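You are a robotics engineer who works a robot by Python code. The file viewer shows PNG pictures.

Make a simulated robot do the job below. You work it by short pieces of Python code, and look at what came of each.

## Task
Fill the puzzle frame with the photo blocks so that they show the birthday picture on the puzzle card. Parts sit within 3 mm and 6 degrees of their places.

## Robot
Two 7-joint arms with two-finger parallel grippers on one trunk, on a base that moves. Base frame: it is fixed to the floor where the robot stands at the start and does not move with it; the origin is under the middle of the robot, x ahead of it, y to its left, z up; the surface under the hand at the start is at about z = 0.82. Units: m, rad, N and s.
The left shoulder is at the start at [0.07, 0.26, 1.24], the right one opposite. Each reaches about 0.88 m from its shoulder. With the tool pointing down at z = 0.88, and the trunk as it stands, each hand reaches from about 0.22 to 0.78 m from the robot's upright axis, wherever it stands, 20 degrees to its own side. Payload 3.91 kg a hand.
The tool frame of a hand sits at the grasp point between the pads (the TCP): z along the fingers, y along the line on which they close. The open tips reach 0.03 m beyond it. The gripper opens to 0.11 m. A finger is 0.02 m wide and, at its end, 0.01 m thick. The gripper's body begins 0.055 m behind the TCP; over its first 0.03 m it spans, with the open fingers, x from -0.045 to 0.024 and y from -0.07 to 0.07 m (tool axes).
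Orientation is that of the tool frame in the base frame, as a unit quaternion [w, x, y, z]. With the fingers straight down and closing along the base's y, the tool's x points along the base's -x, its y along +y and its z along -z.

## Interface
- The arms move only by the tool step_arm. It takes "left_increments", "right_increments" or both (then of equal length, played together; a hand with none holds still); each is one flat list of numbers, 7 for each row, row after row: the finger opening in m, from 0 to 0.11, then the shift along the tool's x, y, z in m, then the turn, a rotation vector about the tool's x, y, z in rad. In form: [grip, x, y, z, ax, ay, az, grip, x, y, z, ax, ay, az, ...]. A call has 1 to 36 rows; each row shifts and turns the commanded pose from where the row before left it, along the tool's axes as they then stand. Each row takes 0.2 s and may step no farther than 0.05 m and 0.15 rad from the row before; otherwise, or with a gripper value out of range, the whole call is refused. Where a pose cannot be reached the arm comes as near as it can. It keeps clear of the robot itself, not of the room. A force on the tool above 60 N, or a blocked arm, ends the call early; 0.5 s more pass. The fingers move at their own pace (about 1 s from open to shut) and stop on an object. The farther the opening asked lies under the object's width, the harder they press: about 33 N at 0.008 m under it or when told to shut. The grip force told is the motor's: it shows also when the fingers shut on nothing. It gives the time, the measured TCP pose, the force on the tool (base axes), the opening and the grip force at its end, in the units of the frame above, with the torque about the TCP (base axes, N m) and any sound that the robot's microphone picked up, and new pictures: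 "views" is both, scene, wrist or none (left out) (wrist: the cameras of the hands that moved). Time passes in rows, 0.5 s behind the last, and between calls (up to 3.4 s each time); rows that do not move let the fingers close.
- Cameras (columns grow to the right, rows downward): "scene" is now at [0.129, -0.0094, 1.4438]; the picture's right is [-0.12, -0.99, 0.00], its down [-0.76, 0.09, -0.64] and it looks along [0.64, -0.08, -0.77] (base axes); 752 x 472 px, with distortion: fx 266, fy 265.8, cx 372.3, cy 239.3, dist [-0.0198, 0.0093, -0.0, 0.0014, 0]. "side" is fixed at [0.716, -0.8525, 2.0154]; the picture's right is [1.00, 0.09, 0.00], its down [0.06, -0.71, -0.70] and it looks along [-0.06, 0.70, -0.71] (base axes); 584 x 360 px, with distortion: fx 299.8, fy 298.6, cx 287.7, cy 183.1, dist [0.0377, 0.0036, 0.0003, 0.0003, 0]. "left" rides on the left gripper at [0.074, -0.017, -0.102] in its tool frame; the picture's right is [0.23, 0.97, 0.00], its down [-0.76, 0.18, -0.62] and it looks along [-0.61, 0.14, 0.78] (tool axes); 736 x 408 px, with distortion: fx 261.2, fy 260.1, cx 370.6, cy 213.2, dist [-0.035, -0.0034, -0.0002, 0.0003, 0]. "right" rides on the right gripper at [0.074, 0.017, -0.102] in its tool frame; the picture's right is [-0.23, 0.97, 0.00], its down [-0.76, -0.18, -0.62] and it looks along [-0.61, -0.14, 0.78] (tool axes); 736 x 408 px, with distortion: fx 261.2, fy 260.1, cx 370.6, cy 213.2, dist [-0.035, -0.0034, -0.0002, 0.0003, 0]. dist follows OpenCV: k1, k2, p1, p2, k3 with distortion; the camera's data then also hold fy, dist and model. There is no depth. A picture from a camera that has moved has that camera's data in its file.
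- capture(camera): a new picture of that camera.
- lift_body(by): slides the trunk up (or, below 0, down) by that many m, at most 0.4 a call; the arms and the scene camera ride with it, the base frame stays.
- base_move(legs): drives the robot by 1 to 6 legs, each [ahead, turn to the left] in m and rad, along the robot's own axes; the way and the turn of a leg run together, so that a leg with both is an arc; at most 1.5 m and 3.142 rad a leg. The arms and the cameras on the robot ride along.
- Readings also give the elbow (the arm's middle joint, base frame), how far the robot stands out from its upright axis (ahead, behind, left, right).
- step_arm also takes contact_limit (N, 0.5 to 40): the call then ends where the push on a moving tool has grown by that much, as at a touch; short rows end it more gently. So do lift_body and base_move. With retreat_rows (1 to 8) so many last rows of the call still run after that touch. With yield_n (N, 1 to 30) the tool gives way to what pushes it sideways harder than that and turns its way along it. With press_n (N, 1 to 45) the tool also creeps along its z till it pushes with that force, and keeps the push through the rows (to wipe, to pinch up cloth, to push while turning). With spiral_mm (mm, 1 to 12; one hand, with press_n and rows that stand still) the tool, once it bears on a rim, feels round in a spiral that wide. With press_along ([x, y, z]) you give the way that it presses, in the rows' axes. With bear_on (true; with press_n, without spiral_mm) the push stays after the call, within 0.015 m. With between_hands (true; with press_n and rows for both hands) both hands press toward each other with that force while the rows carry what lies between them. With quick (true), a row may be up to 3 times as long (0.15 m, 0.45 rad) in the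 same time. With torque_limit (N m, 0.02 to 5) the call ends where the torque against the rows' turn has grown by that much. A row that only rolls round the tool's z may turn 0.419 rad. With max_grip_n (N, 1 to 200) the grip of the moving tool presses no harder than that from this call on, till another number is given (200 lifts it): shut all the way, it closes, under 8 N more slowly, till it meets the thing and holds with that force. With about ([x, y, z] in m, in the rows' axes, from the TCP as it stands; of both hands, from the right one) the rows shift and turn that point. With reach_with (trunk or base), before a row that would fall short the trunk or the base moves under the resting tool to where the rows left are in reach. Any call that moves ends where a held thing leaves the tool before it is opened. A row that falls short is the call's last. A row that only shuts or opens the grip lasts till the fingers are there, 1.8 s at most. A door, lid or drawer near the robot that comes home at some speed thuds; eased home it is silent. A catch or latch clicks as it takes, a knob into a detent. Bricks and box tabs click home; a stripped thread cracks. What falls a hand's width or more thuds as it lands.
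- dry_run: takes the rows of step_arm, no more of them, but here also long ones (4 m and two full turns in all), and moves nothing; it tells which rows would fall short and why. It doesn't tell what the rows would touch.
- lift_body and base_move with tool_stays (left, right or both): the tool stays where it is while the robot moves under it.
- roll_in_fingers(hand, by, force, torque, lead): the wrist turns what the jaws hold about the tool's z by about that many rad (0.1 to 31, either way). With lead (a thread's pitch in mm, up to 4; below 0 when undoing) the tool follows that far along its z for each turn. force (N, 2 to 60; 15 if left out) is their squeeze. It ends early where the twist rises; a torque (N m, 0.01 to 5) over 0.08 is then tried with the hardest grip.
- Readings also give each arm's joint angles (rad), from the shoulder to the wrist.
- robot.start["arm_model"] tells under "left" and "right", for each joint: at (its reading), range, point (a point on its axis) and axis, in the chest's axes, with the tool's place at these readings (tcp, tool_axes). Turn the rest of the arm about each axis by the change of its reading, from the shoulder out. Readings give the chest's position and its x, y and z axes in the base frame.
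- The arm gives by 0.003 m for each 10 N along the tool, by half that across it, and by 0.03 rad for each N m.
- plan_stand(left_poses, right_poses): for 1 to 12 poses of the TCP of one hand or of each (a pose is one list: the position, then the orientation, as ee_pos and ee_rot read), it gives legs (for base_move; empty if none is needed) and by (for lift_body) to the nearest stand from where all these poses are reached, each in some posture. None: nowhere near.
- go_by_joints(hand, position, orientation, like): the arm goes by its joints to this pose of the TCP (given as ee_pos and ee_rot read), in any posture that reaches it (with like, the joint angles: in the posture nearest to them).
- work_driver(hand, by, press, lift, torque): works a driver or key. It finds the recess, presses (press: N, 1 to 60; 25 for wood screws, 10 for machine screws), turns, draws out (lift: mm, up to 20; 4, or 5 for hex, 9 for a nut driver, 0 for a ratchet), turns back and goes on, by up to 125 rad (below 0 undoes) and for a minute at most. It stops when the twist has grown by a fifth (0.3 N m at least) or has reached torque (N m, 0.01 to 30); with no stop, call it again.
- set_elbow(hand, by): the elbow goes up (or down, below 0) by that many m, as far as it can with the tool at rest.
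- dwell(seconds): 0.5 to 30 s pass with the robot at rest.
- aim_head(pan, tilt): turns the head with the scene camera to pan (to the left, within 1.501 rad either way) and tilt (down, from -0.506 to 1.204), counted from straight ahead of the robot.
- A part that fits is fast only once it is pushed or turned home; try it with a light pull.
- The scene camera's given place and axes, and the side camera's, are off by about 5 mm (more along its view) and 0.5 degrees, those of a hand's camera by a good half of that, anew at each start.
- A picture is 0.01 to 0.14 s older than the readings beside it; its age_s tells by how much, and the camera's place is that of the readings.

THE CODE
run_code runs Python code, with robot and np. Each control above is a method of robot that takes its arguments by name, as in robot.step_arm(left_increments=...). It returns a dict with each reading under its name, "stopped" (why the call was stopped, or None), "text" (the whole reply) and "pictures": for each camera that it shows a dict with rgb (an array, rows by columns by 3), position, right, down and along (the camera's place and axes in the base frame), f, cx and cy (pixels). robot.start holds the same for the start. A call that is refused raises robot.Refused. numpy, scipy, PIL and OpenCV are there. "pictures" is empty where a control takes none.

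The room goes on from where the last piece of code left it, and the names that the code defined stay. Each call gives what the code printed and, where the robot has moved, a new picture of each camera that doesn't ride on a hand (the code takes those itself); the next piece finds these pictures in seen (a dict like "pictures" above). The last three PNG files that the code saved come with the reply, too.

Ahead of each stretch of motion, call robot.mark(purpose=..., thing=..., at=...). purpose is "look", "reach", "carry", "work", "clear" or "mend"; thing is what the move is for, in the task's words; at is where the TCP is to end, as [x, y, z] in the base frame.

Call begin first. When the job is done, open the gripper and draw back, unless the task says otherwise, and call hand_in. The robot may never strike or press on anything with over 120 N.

Request:
begin()

```text
The code runs in /workdir/runs/start0.
time: 0.0
left_ee_pos: [0.5796, 0.254, 1.0828]
left_ee_rot: [0.0, 0.0, 1.0, 0.0]
left_contact_force: [0.1, 1.4, -0.4]
left_ft_torque: [0.01, 0.02, 0.01]
left_grip_width: 0.1101
left_grip_force: 0.1
left_joint angles: [1.948, 0.483, -1.89, 1.496, -1.459, 0.342, 2.548]
left_elbow: [0.3978, 0.408, 1.3582]
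right_ee_pos: [0.5988, -0.2066, 1.148]
right_ee_rot: [0.0, 0.0, 1.0, 0.0]
right_contact_force: [-0.2, -1.0, 0.2]
right_ft_torque: [-0.02, 0.01, 0.02]
right_grip_width: 0.1099
right_grip_force: 0.0
right_joint angles: [2.086, 0.305, -1.99, 1.318, -1.459, 0.534, 2.51]
right_elbow: [0.3982, -0.3459, 1.4115]
trunk travel left (down, up): [-0.75, 0.19]
robot x, y, heading: [0.0023, -0.0008, 0.001]
stands out: [0.652, 0.284, 0.489, 0.428]
chest position: [-0.0001, 0.0002, 1.24]
chest axes: [[1.0, 0.0, -0.0002], [0.0, 1.0, 0.0], [0.0002, 0.0, 1.0]]
head pan, tilt: [-0.12, 0.873]
at 0 s; pictures: scene, side
```

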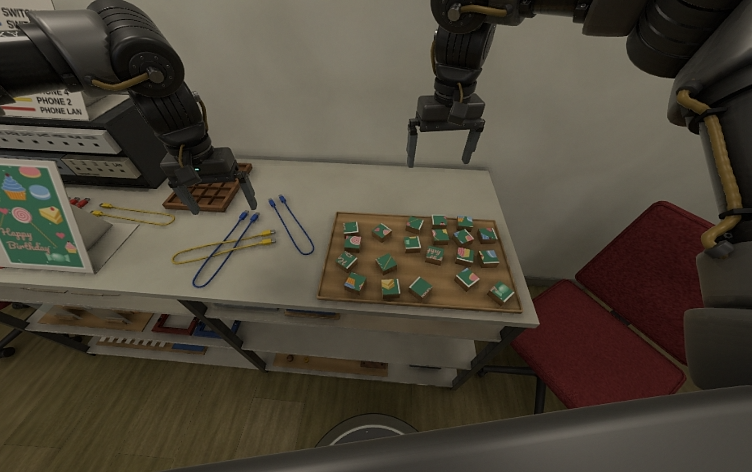

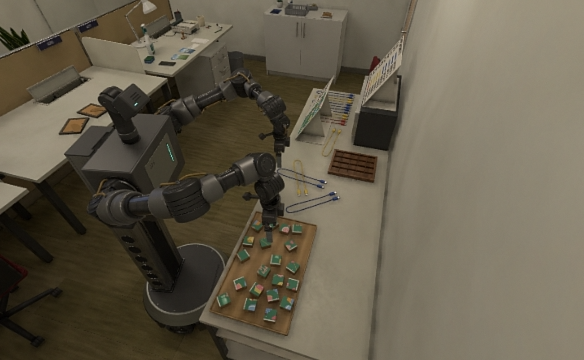

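```python
from PIL import Image
import cv2
print(robot.start.keys())
P={}
for c in ['scene','side','left','right']:
    r=robot.capture(camera=c)
    p=r['pictures'][c]; P[c]=p
    print(c,{k:v for k,v in p.items() if k!='rgb'})
def up(p,name,s=2,box=None):
    im=Image.fromarray(p['rgb'] if isinstance(p,dict) else p)
    if box: im=im.crop(box)
    im=im.resize((int(im.width*s),int(im.height*s)),Image.LANCZOS); im.save(name)
up(P['scene'],'a.png',2.3); up(P['left'],'b.png'); up(P['right'],'c.png')
print(robot.start['arm_model'])
```

```text
dict_keys(['stopped', 'text', 'time', 'left_ee_pos', 'left_ee_rot', 'left_contact_force', 'left_ft_torque', 'left_grip_width', 'left_grip_force', 'left_joint angles', 'left_elbow', 'right_ee_pos', 'right_ee_rot', 'right_contact_force', 'right_ft_torque', 'right_grip_width', 'right_grip_force', 'right_joint angles', 'right_elbow', 'trunk travel left (down, up)', 'robot x, y, heading', 'stands out', 'chest position', 'chest axes', 'head pan, tilt', 'pictures', 'arm_model'])
scene {'position': array([ 0.129 , -0.0094,  1.4438]), 'right': array([-1.195e-01, -9.928e-01,  1.000e-04]), 'down': array([-0.7608,  0.0915, -0.6426]), 'along': array([ 0.6379, -0.0768, -0.7662]), 'f': 266.0, 'cx': 372.3, 'cy': 239.3, 'fy': 265.8, 'dist': array([-0.0198,  0.0093, -0.    ,  0.0014,  0.    ]), 'model': 'radial', 'age_s': 0.03}
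side {'position': array([ 0.716 , -0.8525,  2.0154]), 'right': array([0.996 , 0.0893, 0.    ]), 'down': array([ 0.0636, -0.709 , -0.7024]), 'along': array([-0.0627,  0.6995, -0.7118]), 'f': 299.8, 'cx': 287.7, 'cy': 183.1, 'fy': 298.6, 'dist': array([0.0377, 0.0036, 0.0003, 0.0003, 0.    ]), 'model': 'radial', 'age_s': 0.103}
left {'position': array([0.5057, 0.2363, 1.1848]), 'right': array([-2.273e-01,  9.739e-01,  6.000e-04]), 'down': array([0.7616, 0.1774, 0.6233]), 'along': array([ 0.6068,  0.1421, -0.782 ]), 'f': 261.2, 'cx': 370.6, 'cy': 213.2, 'fy': 260.1, 'dist': array([-0.035 , -0.0034, -0.0002,  0.0003,  0.    ]), 'model': 'radial', 'age_s': 0.013}
right {'position': array([ 0.5252, -0.1891,  1.2504]), 'right': array([2.262e-01, 9.741e-01, 2.000e-04]), 'down': array([ 0.7622, -0.1772,  0.6226]), 'along': array([ 0.6065, -0.1406, -0.7826]), 'f': 261.2, 'cx': 370.6, 'cy': 213.2, 'fy': 260.1, 'dist': array([-0.035 , -0.0034, -0.0002,  0.0003,  0.    ]), 'model': 'radial', 'age_s': 0.038}
{'left': {'at': [1.94814, 0.48311, -1.88984, 1.49575, -1.45997, 0.34191, 2.54888], 'range': [[-1.15192, 2.96706], [-0.40143, 2.56563], [-2.56563, 2.56563], [0.03491, 2.51327], [-1.46608, 1.46608], [-2.00713, 2.00713], [-3.00197, 3.00197]], 'point': [[0.0697, 0.1877, 0.0001], [0.0697, 0.2601, 0.0001], [0.1632, 0.3128, 0.0371], [0.3975, 0.4098, 0.1196], [0.5577, 0.2397, 0.1058], [0.5793, 0.2542, 0.0328], [0.5793, 0.2542, -0.0222]], 'axis': [[0.0, -1.0, 0.0], [-0.3686, 0.0, 0.9296], [-0.8232, -0.4646, -0.3264], [0.2145, 0.2778, -0.9364], [-0.7814, -0.5263, -0.3351], [-0.5586, 0.8294, 0.0], [0.0001, 0.0001, 1.0]], 'slides': [False, False, False, False, False, False, False], 'tcp': [0.5793, 0.2542, -0.1572], 'tool_axes': [[-1.0, 0.0, 0.0001], [0.0, 1.0, -0.0001], [-0.0001, -0.0001, -1.0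]]}, 'right': {'at': [2.08532, 0.30473, -1.98968, 1.31842, -1.45997, 0.53442, 2.50996], 'range': [[-1.15192, 2.96706], [-0.40143, 2.56563], [-2.56563, 2.56563], [0.03491, 2.51327], [-1.46608, 1.46608], [-2.00713, 2.00713], [-3.00197, 3.00197]], 'point': [[0.0697, -0.1878, 0.0001], [0.0697, -0.2602, 0.0001], [0.164, -0.2943, 0.0534], [0.3975, -0.3467, 0.171], [0.5658, -0.184, 0.1647], [0.5977, -0.2073, 0.098], [0.5977, -0.2073, 0.043]], 'axis': [[0.0, -1.0, 0.0], [0.4922, 0.0, -0.8705], [0.8304, -0.3, 0.4696], [-0.3435, 0.388, 0.8553], [0.6945, -0.5081, 0.5094], [0.5904, 0.8071, 0.0003], [0.0003, 0.0001, -1.0]], 'slides': [False, False, False, False, False, False, False], 'tcp': [0.5977, -0.2073, -0.092], 'tool_axes': [[-1.0, -0.0001, -0.0003], [-0.0001, 1.0, 0.0001], [0.0003, 0.0001, -1.0]]}}
at 0 s; pictures: a.png, b.png, c.png
```

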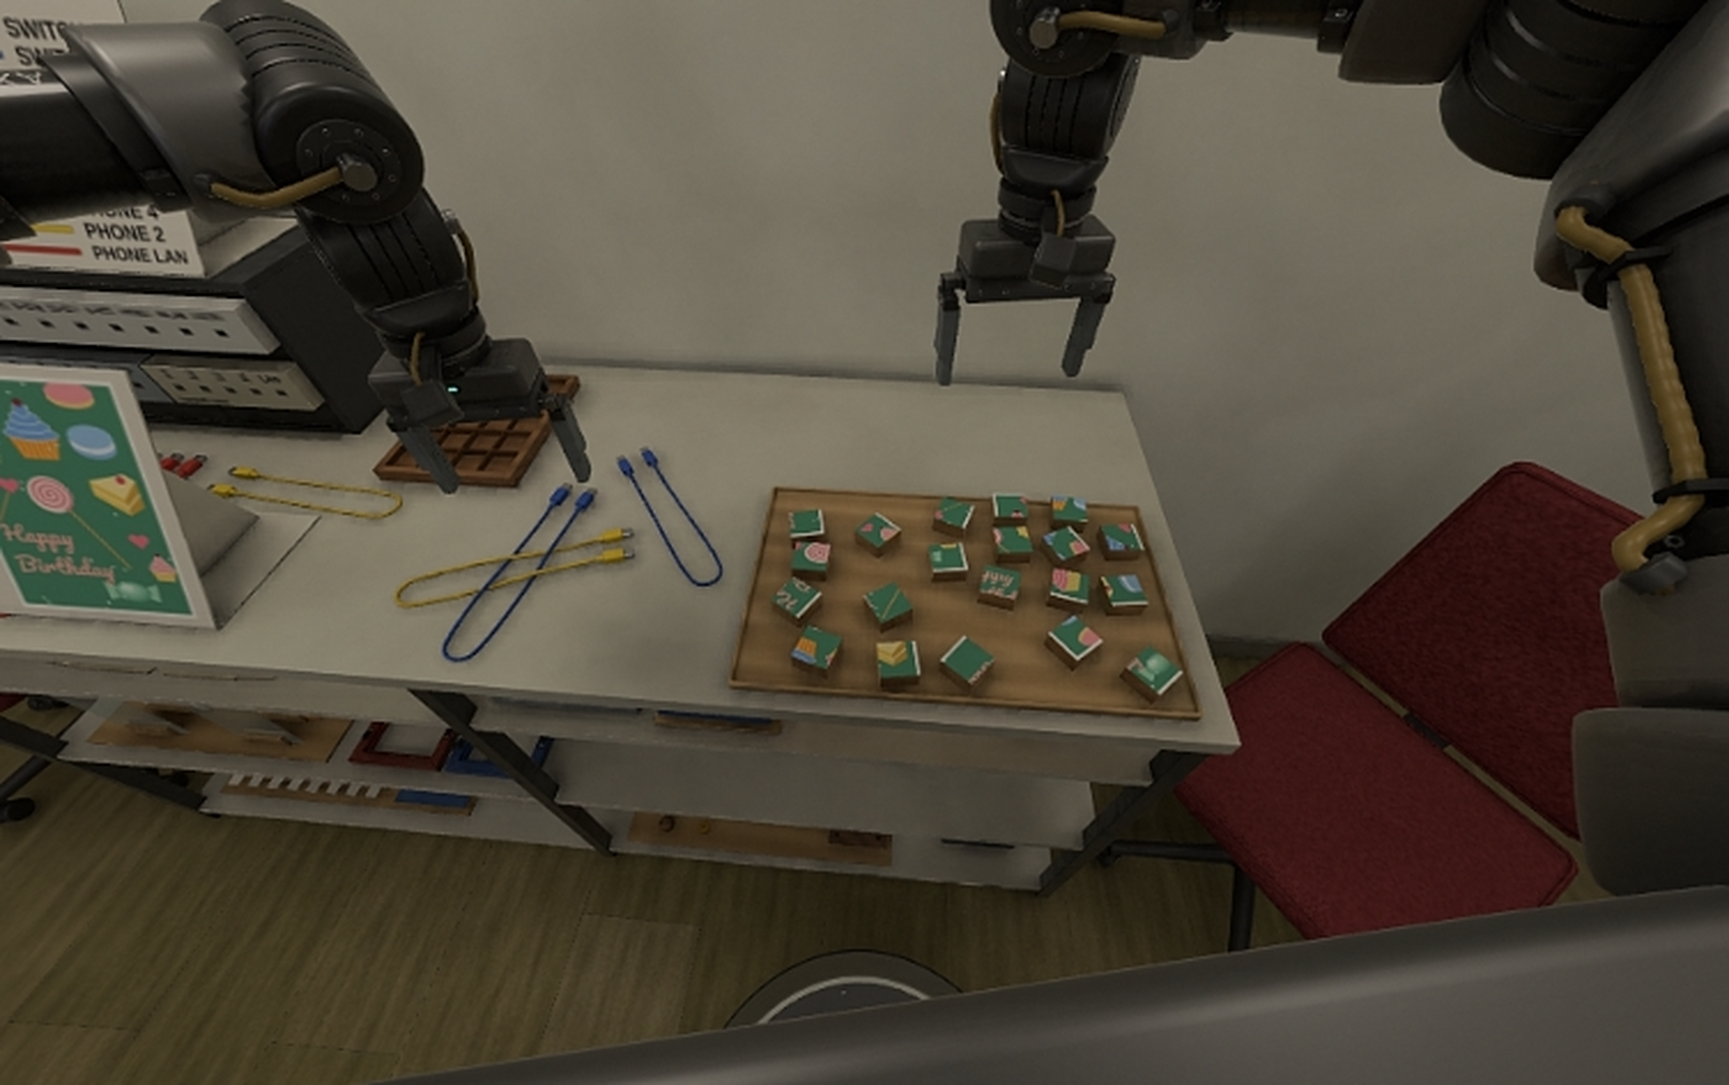

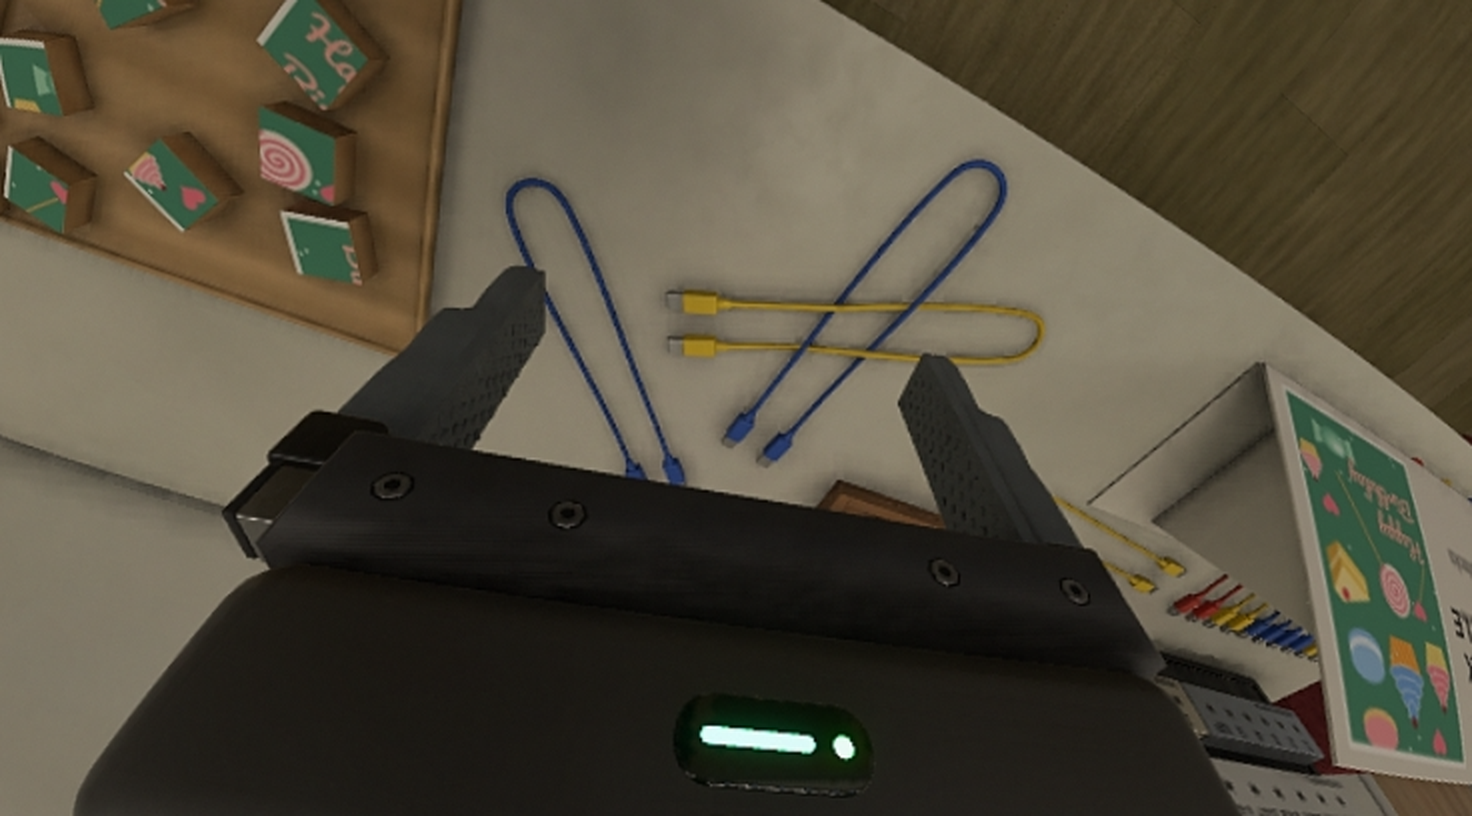

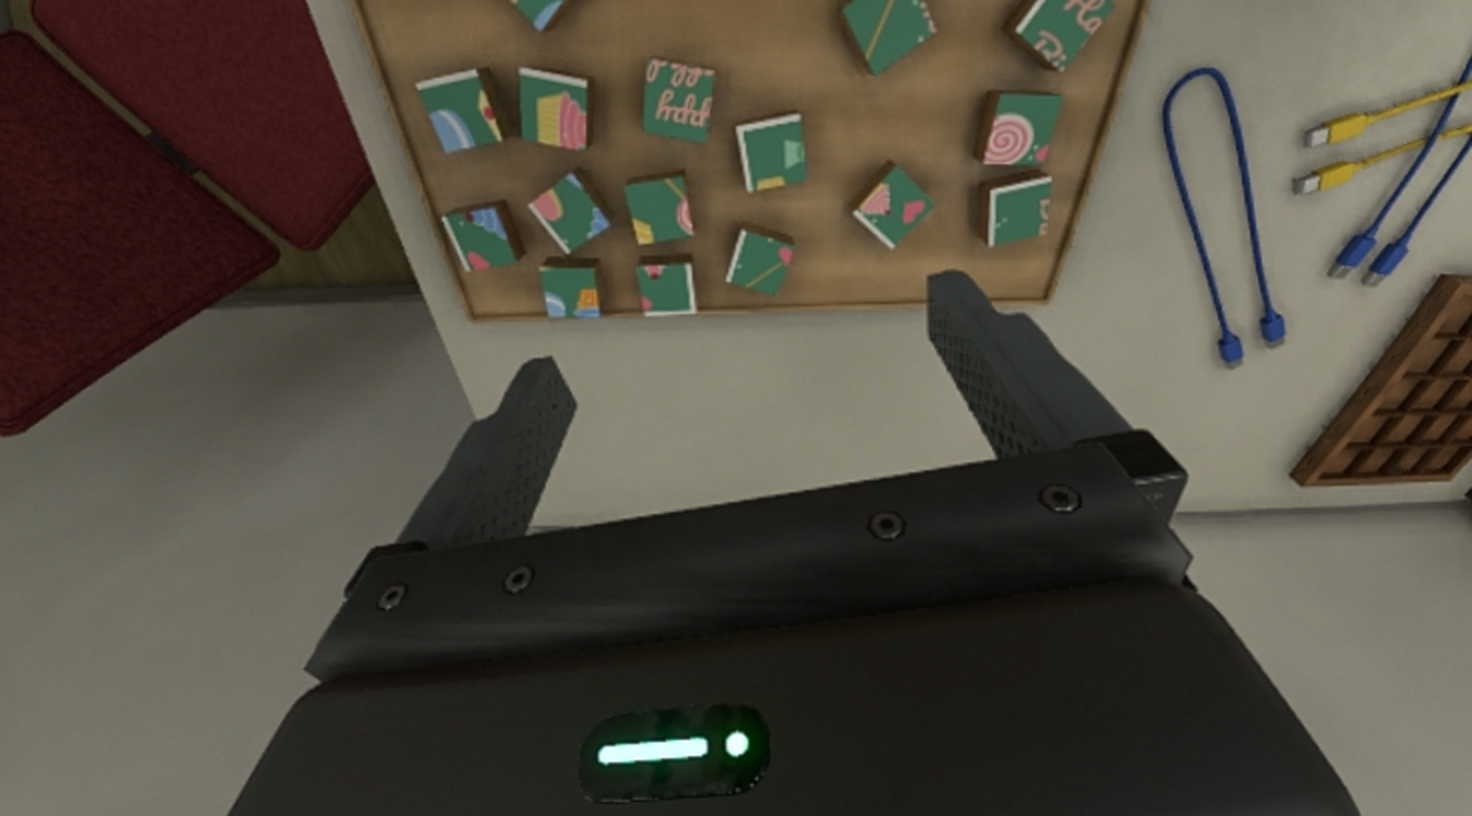

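```python
from scipy.spatial.transform import Rotation as Rot
def Kmat(p): return np.array([[p['f'],0,p['cx']],[0,p.get('fy',p['f']),p['cy']],[0,0,1.]])
def Rc(p):
    M=np.array([p['right'],p['down'],p['along']],float)
    u,s,vt=np.linalg.svd(M); return u@vt
def proj(p,X):
    X=np.asarray(X,float); sh=X.shape[:-1]
    Y=(X.reshape(-1,3)-p['position'])@Rc(p).T
    x=Y[:,0]/Y[:,2]; y=Y[:,1]/Y[:,2]
    k1,k2,p1,p2,k3=p['dist']; r2=x*x+y*y
    d=1+k1*r2+k2*r2*r2+k3*r2**3
    xd=x*d+2*p1*x*y+p2*(r2+2*x*x); yd=y*d+p1*(r2+2*y*y)+2*p2*x*y
    uv=np.stack([p['f']*xd+p['cx'],p['fy']*yd+p['cy']],-1)
    uv[(Y[:,2]<=0)|(r2>4)]=-1e4
    return uv.reshape(sh+(2,))
def ray(p,uv):
    uv=np.asarray(uv,float).reshape(-1,1,2)
    n=cv2.undistortPointsIter(uv,Kmat(p),np.array(p['dist'],float),None,None,(cv2.TERM_CRITERIA_COUNT|cv2.TERM_CRITERIA_EPS,50,1e-9)).reshape(-1,2)
    d=np.c_[n,np.ones(len(n))]@Rc(p)
    return d/np.linalg.norm(d,axis=1,keepdims=True)
def back(p,uv,z):
    d=ray(p,uv); t=(z-p['position'][2])/d[:,2]
    return p['position']+d*t[:,None]
def ortho(p,x0,x1,y0,y1,z,res=0.0005):
    # picture up = +x, picture left = +y
    xs=np.arange(x1,x0,-res); ys=np.arange(y1,y0,-res)
    X,Y=np.meshgrid(xs,ys,indexing='ij')
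    uv=proj(p,np.stack([X,Y,np.full_like(X,z)],-1)).astype(np.float32)
    return cv2.remap(p['rgb'],uv[...,0],uv[...,1],cv2.INTER_CUBIC)
def grid(im,x0,x1,y0,y1,res,step=0.05):
    im=np.ascontiguousarray(im.copy())
    for x in np.arange(np.ceil(x0/step)*step,x1,step):
        r=int(round((x1-x)/res)); cv2.line(im,(0,r),(12,r),(255,255,0),1); cv2.putText(im,'%.2f'%x,(14,r+4),0,0.4,(255,255,0),1)
    for y in np.arange(np.ceil(y0/step)*step,y1,step):
        c=int(round((y1-y)/res)); cv2.line(im,(c,0),(c,12),(255,255,0),1); cv2.putText(im,'%.2f'%y,(c-15,25),0,0.4,(255,255,0),1)
    return im
b=(0.35,1.05,-0.55,0.75)
for c,n in [('scene','a.png'),('side','b.png'),('right','c.png')]:
    Image.fromarray(grid(ortho(P[c],*b,0.82,0.0008),*b,0.0008)).save(n)
```

```text
at 0 s; pictures: a.png, b.png, c.png
```

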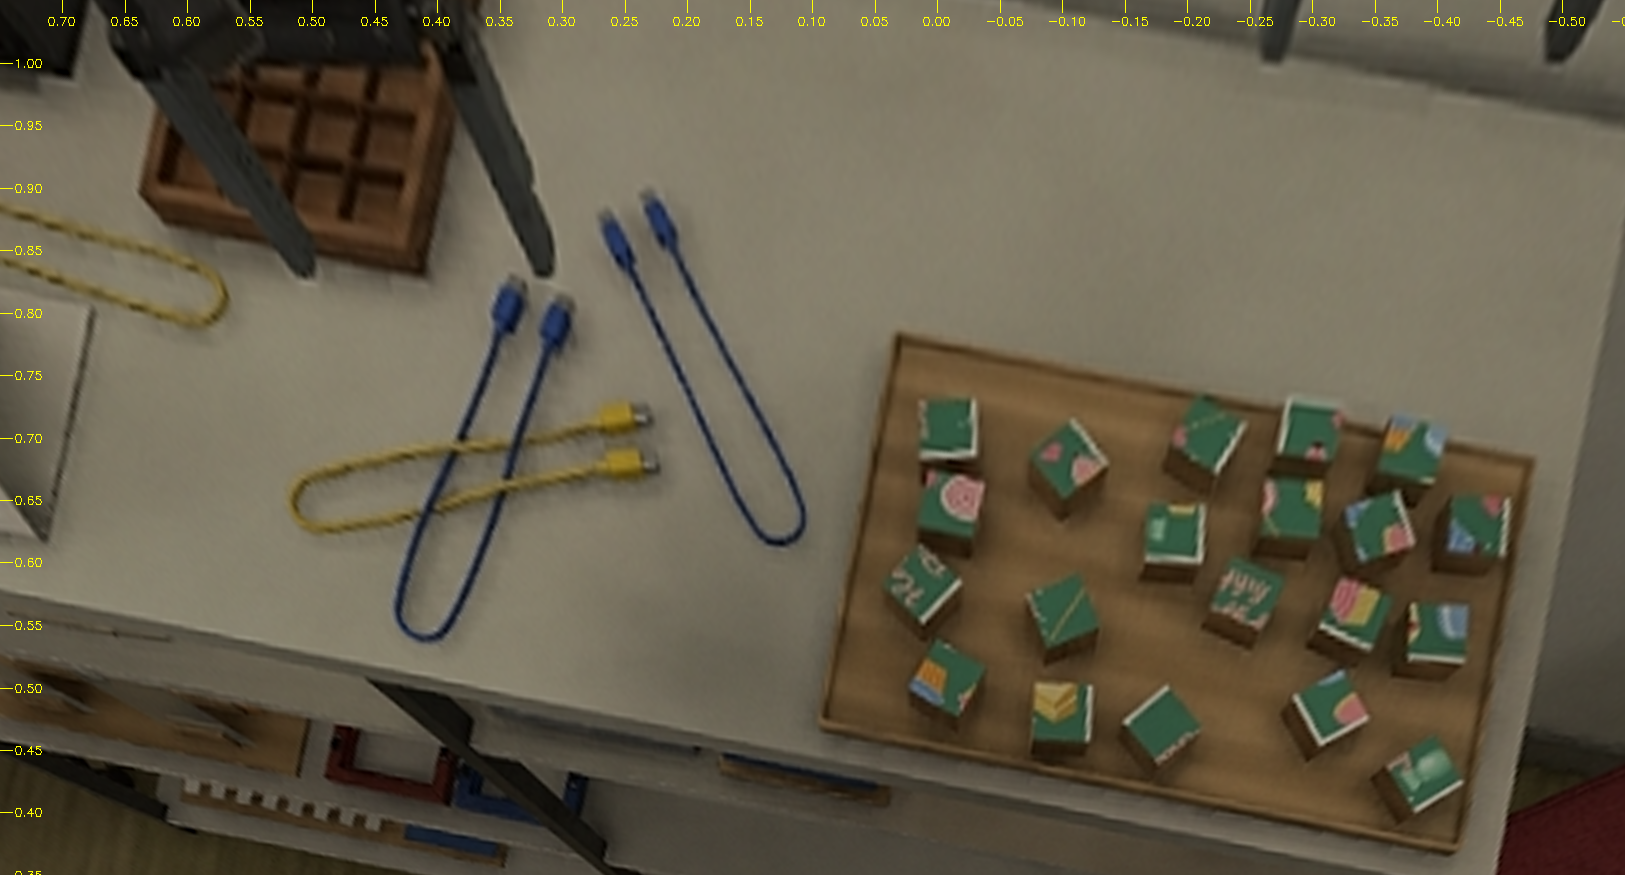

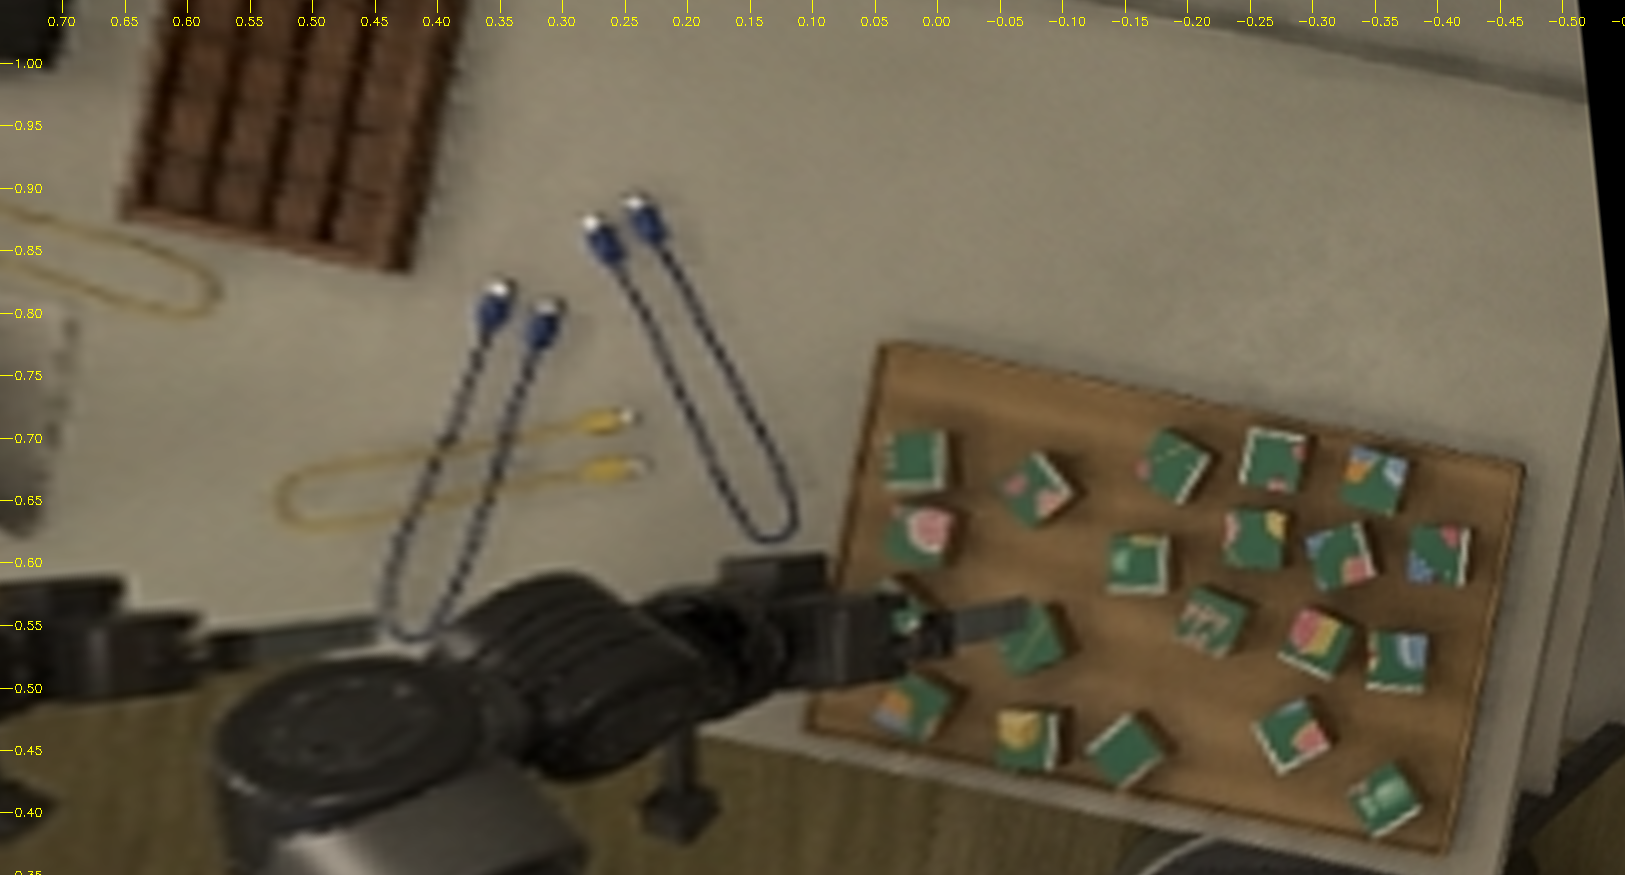

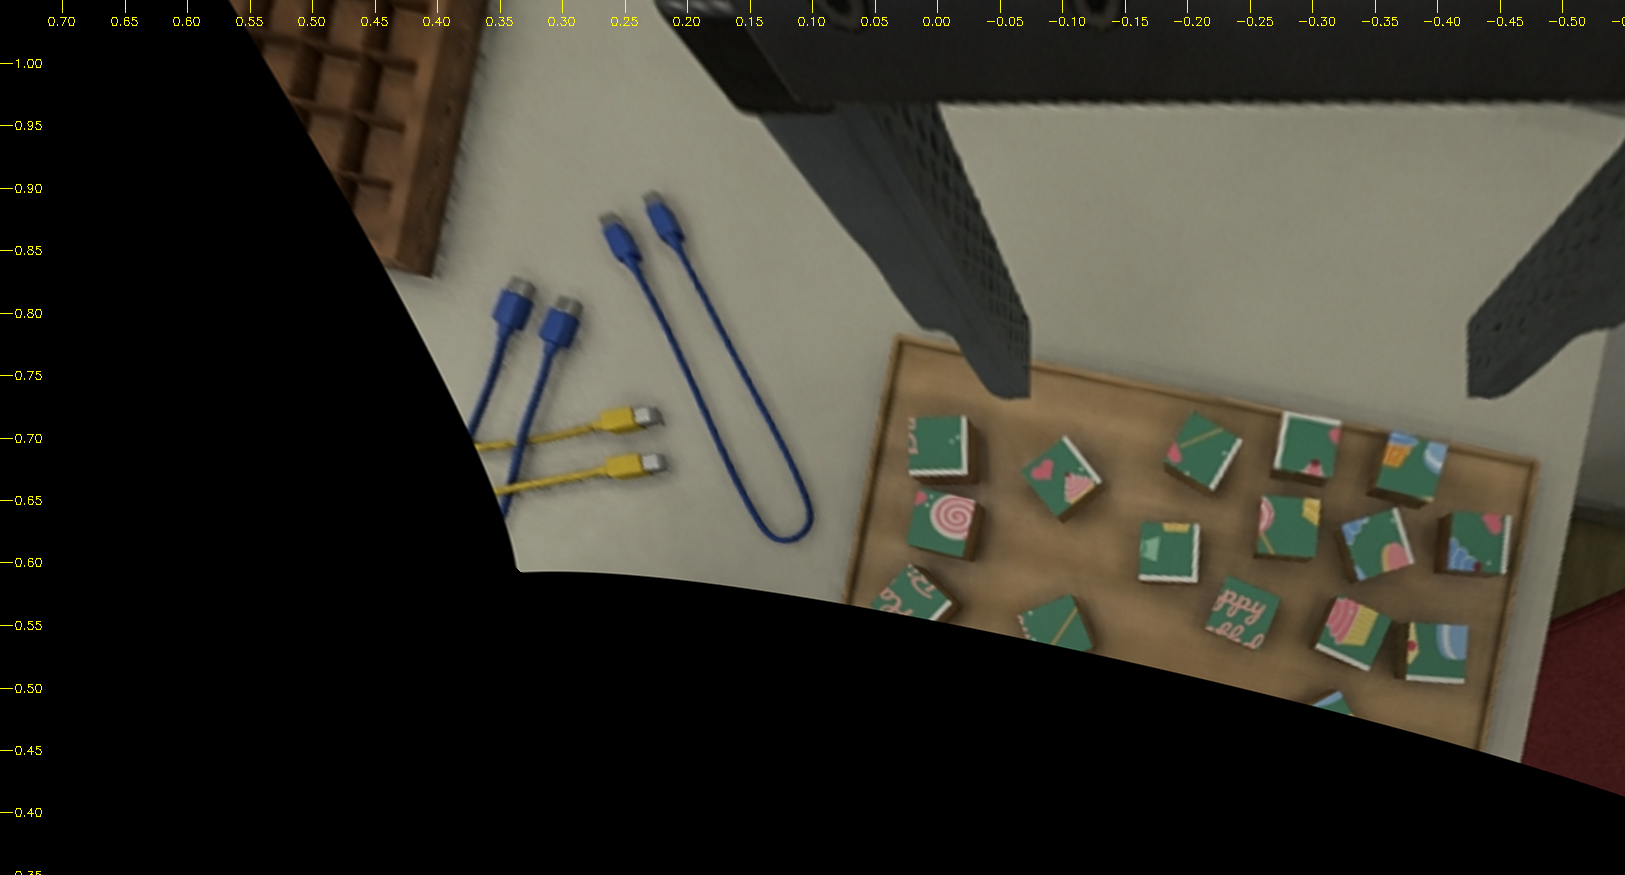

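```python
robot.mark(purpose='look',thing='puzzle card',at=[0.5796,0.254,1.0828])
r=robot.aim_head(pan=0.85,tilt=0.62)
P['scene2']=r['pictures']['scene']
print(r['text'])
up(P['scene2'],'a.png',2.3)
up(P['side'],'b.png',5,(250,60,430,260))
```

```text
time: 1.6
left_ee_pos: [0.5797, 0.254, 1.0827]
left_ee_rot: [0.0, 0.0, 1.0, 0.0]
left_contact_force: [0.2, -0.7, 0.1]
left_ft_torque: [-0.02, 0.0, 0.0]
left_grip_width: 0.1101
left_grip_force: 0.2
left_joint angles: [1.948, 0.483, -1.89, 1.496, -1.459, 0.342, 2.548]
left_elbow: [0.3978, 0.408, 1.3582]
right_ee_pos: [0.5989, -0.2066, 1.148]
right_ee_rot: [0.0, 0.0, 1.0, 0.0]
right_contact_force: [0.4, -0.2, 0.1]
right_ft_torque: [-0.01, 0.0, 0.0]
right_grip_width: 0.1099
right_grip_force: 0.0
right_joint angles: [2.086, 0.305, -1.99, 1.318, -1.459, 0.534, 2.51]
right_elbow: [0.3982, -0.3459, 1.4115]
trunk travel left (down, up): [-0.75, 0.19]
robot x, y, heading: [0.0023, -0.0008, 0.001]
stands out: [0.652, 0.284, 0.489, 0.428]
chest position: [-0.0001, 0.0002, 1.24]
chest axes: [[1.0, 0.0, -0.0002], [0.0, 1.0, 0.0], [0.0002, 0.0, 1.0]]
head pan, tilt: [0.85, 0.62]
at 2 s; pictures: scene, side, a.png, b.png
```

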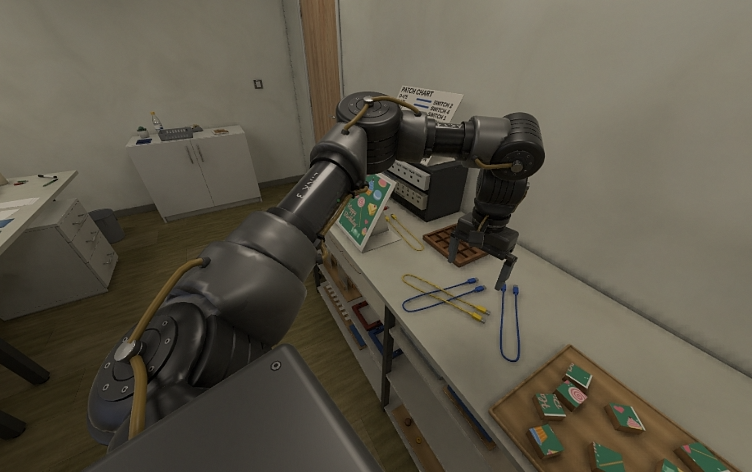

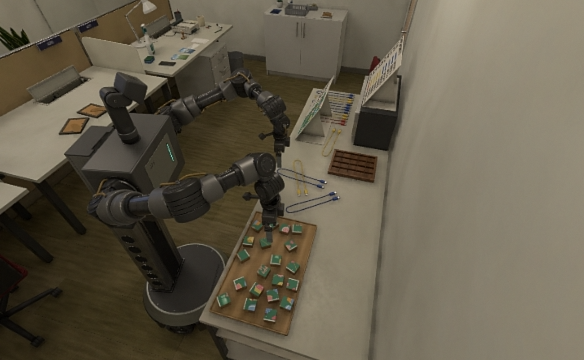

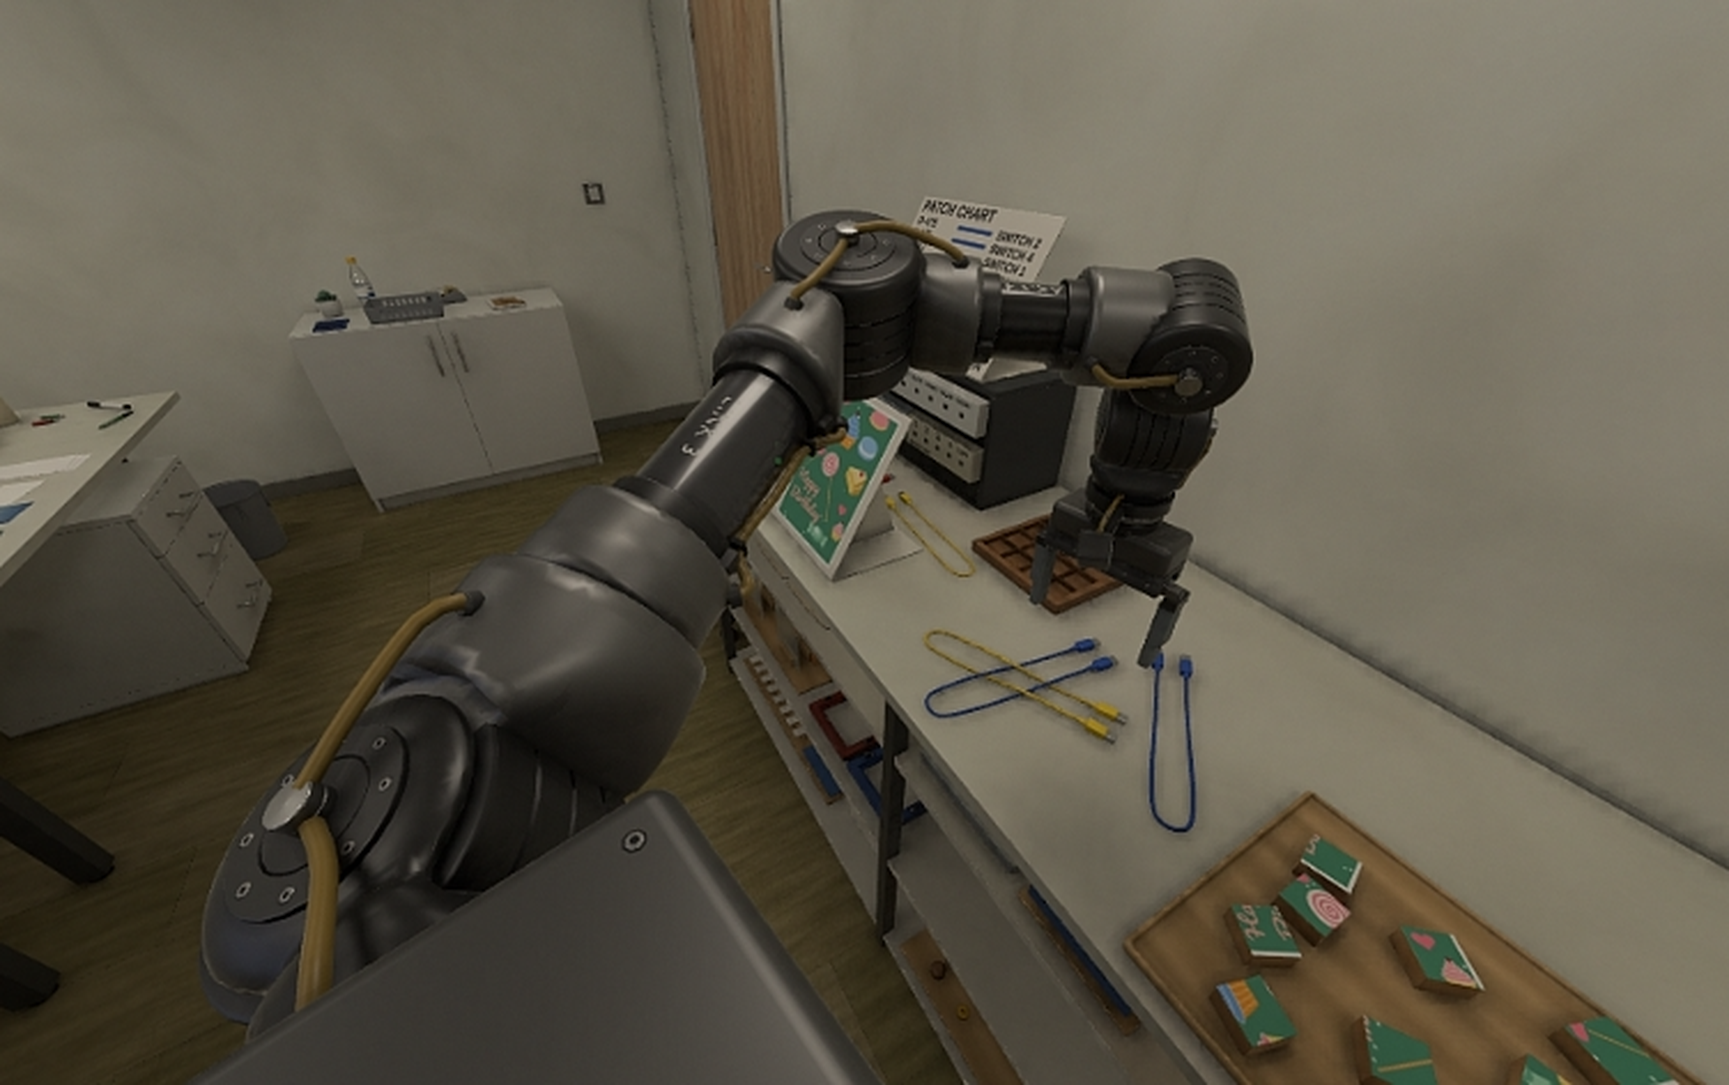

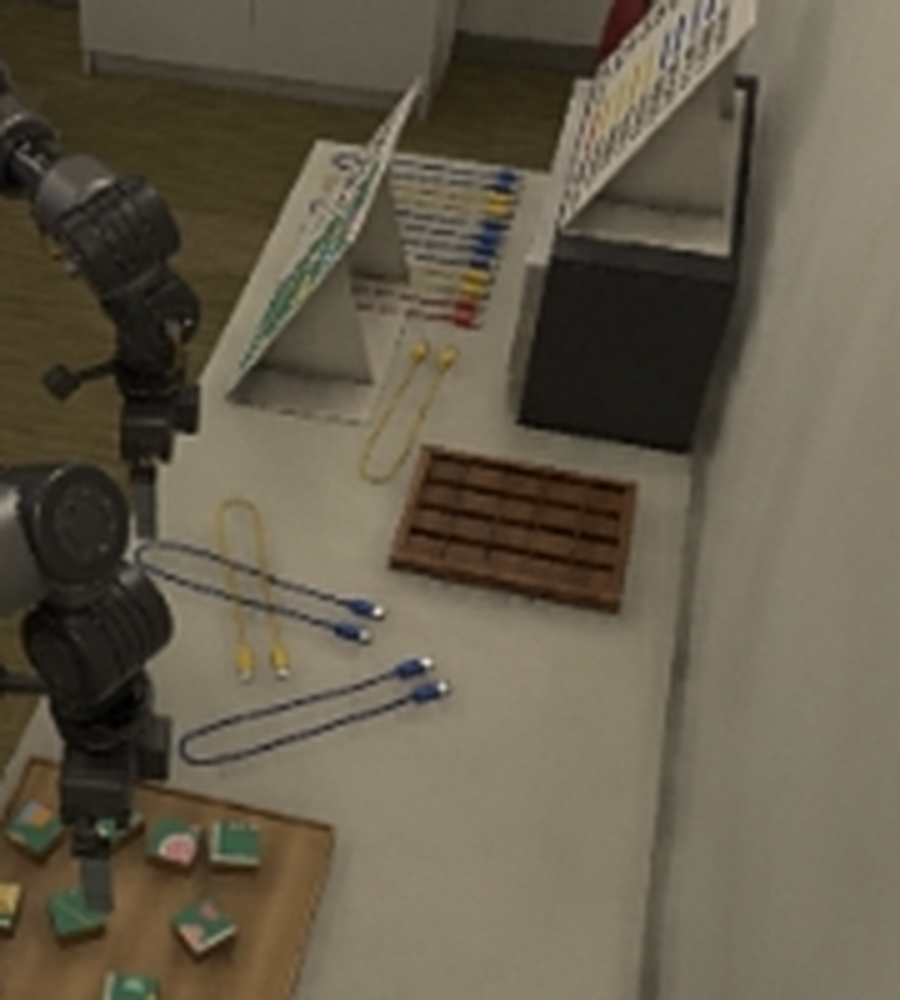

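```python
def cap(c,n=4):
    ims=[]
    for i in range(n):
        r=robot.capture(camera=c); p=r['pictures'][c]; ims.append(p['rgb'].astype(np.float32))
    p=dict(p); p['rgb']=np.clip(np.mean(ims,0)+0.5,0,255).astype(np.uint8); p['r']={k:v for k,v in r.items() if k not in('pictures','text')}
    return p
P['left']=cap('left',6);P['right']=cap('right',6);P['side']=cap('side',6);P['scene2']=cap('scene',6)
up(P['left'],'a.png',5,(600,170,736,400))
up(P['scene'],'b.png',8,(0,150,120,280))
```

```text
at 2 s; pictures: a.png, b.png
```

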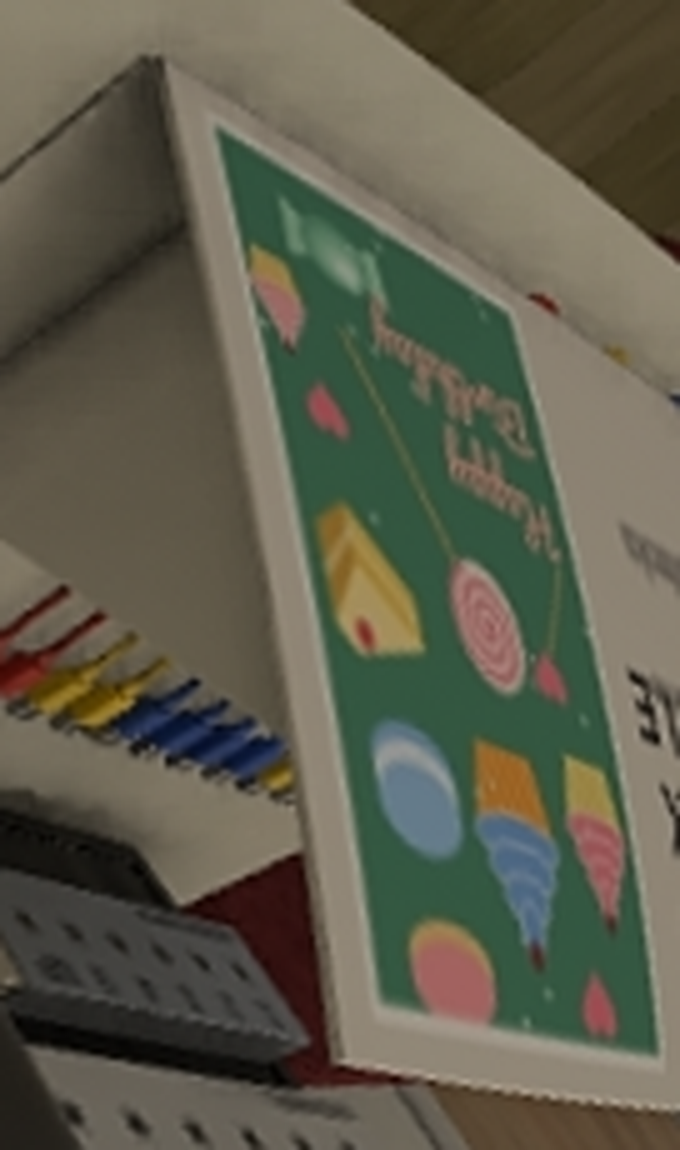

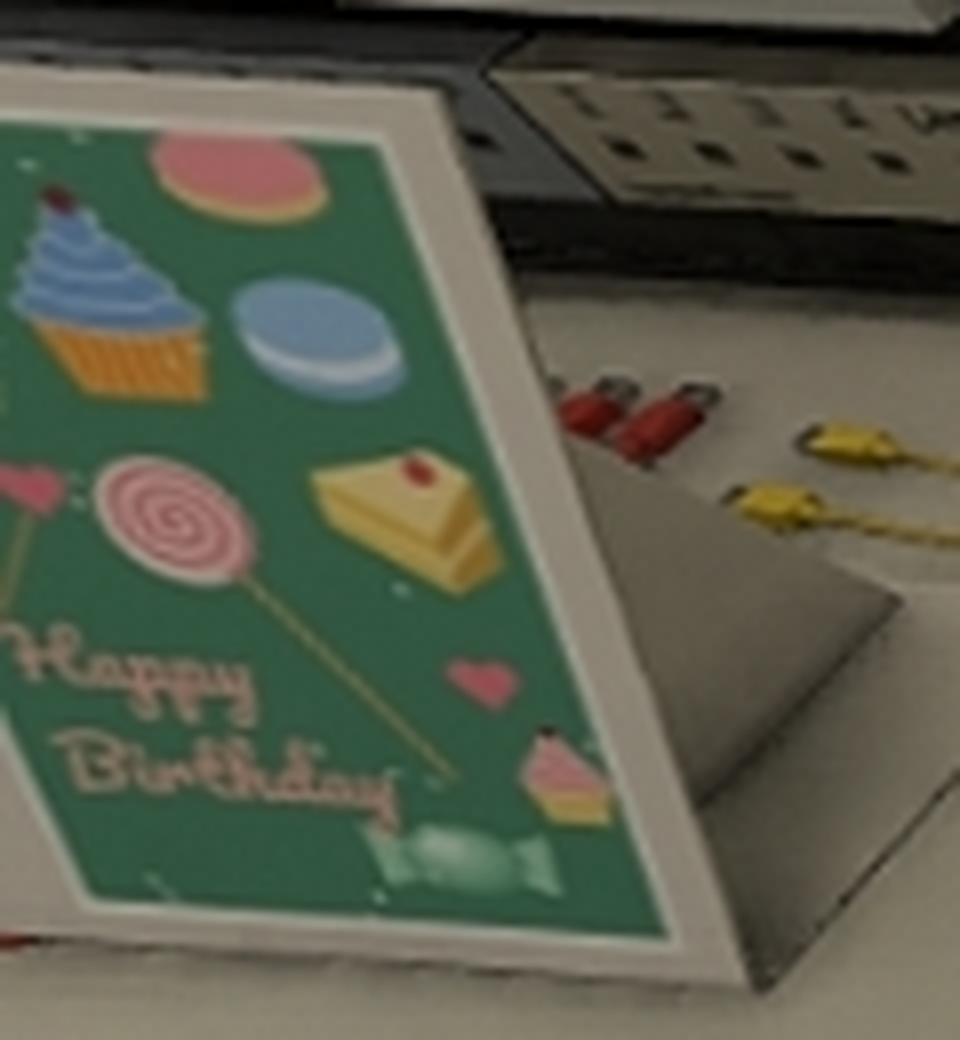

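```python
def und(p,uv):
    return cv2.undistortPoints(np.asarray(uv,float).reshape(-1,1,2),Kmat(p),np.array(p['dist'],float)).reshape(-1,2)
def rect(p,corn,W,H,m):
    # corn: TL,TR,BR,BL pixel of green area; m margin px
    n=und(p,corn)
    dst=np.array([[m,m],[W-m,m],[W-m,H-m],[m,H-m]],np.float32)
    Hm=cv2.getPerspectiveTransform(dst,n.astype(np.float32))
    U,V=np.meshgrid(np.arange(W),np.arange(H))
    q=np.stack([U,V,np.ones_like(U)],-1)@Hm.T; q=q/q[...,2:]
    X=q@Rc(p)+p['position']
    uv=proj(p,X).astype(np.float32)
    return cv2.remap(p['rgb'],uv[...,0],uv[...,1],cv2.INTER_CUBIC)
c=np.array([[660,1055],[380,1003],[216,124],[512,312]])/5+[600,170]-0.5
card=rect(P['left'],c,640,800,16)
g=np.clip(card*1.5,0,255).astype(np.uint8)
for i in range(1,4): g[:,i*160]=255
for i in range(1,5): g[i*160]=255
Image.fromarray(g).save('a.png')
b=(0.35,0.78,-0.48,0.10)
for c,n in [('scene','b.png'),('right','c.png')]:
    Image.fromarray(grid(np.clip(ortho(P[c],*b,0.85,0.0004)*1.3,0,255).astype(np.uint8),*b,0.0004)).save(n)
```

```text
at 2 s; pictures: a.png, b.png, c.png
```

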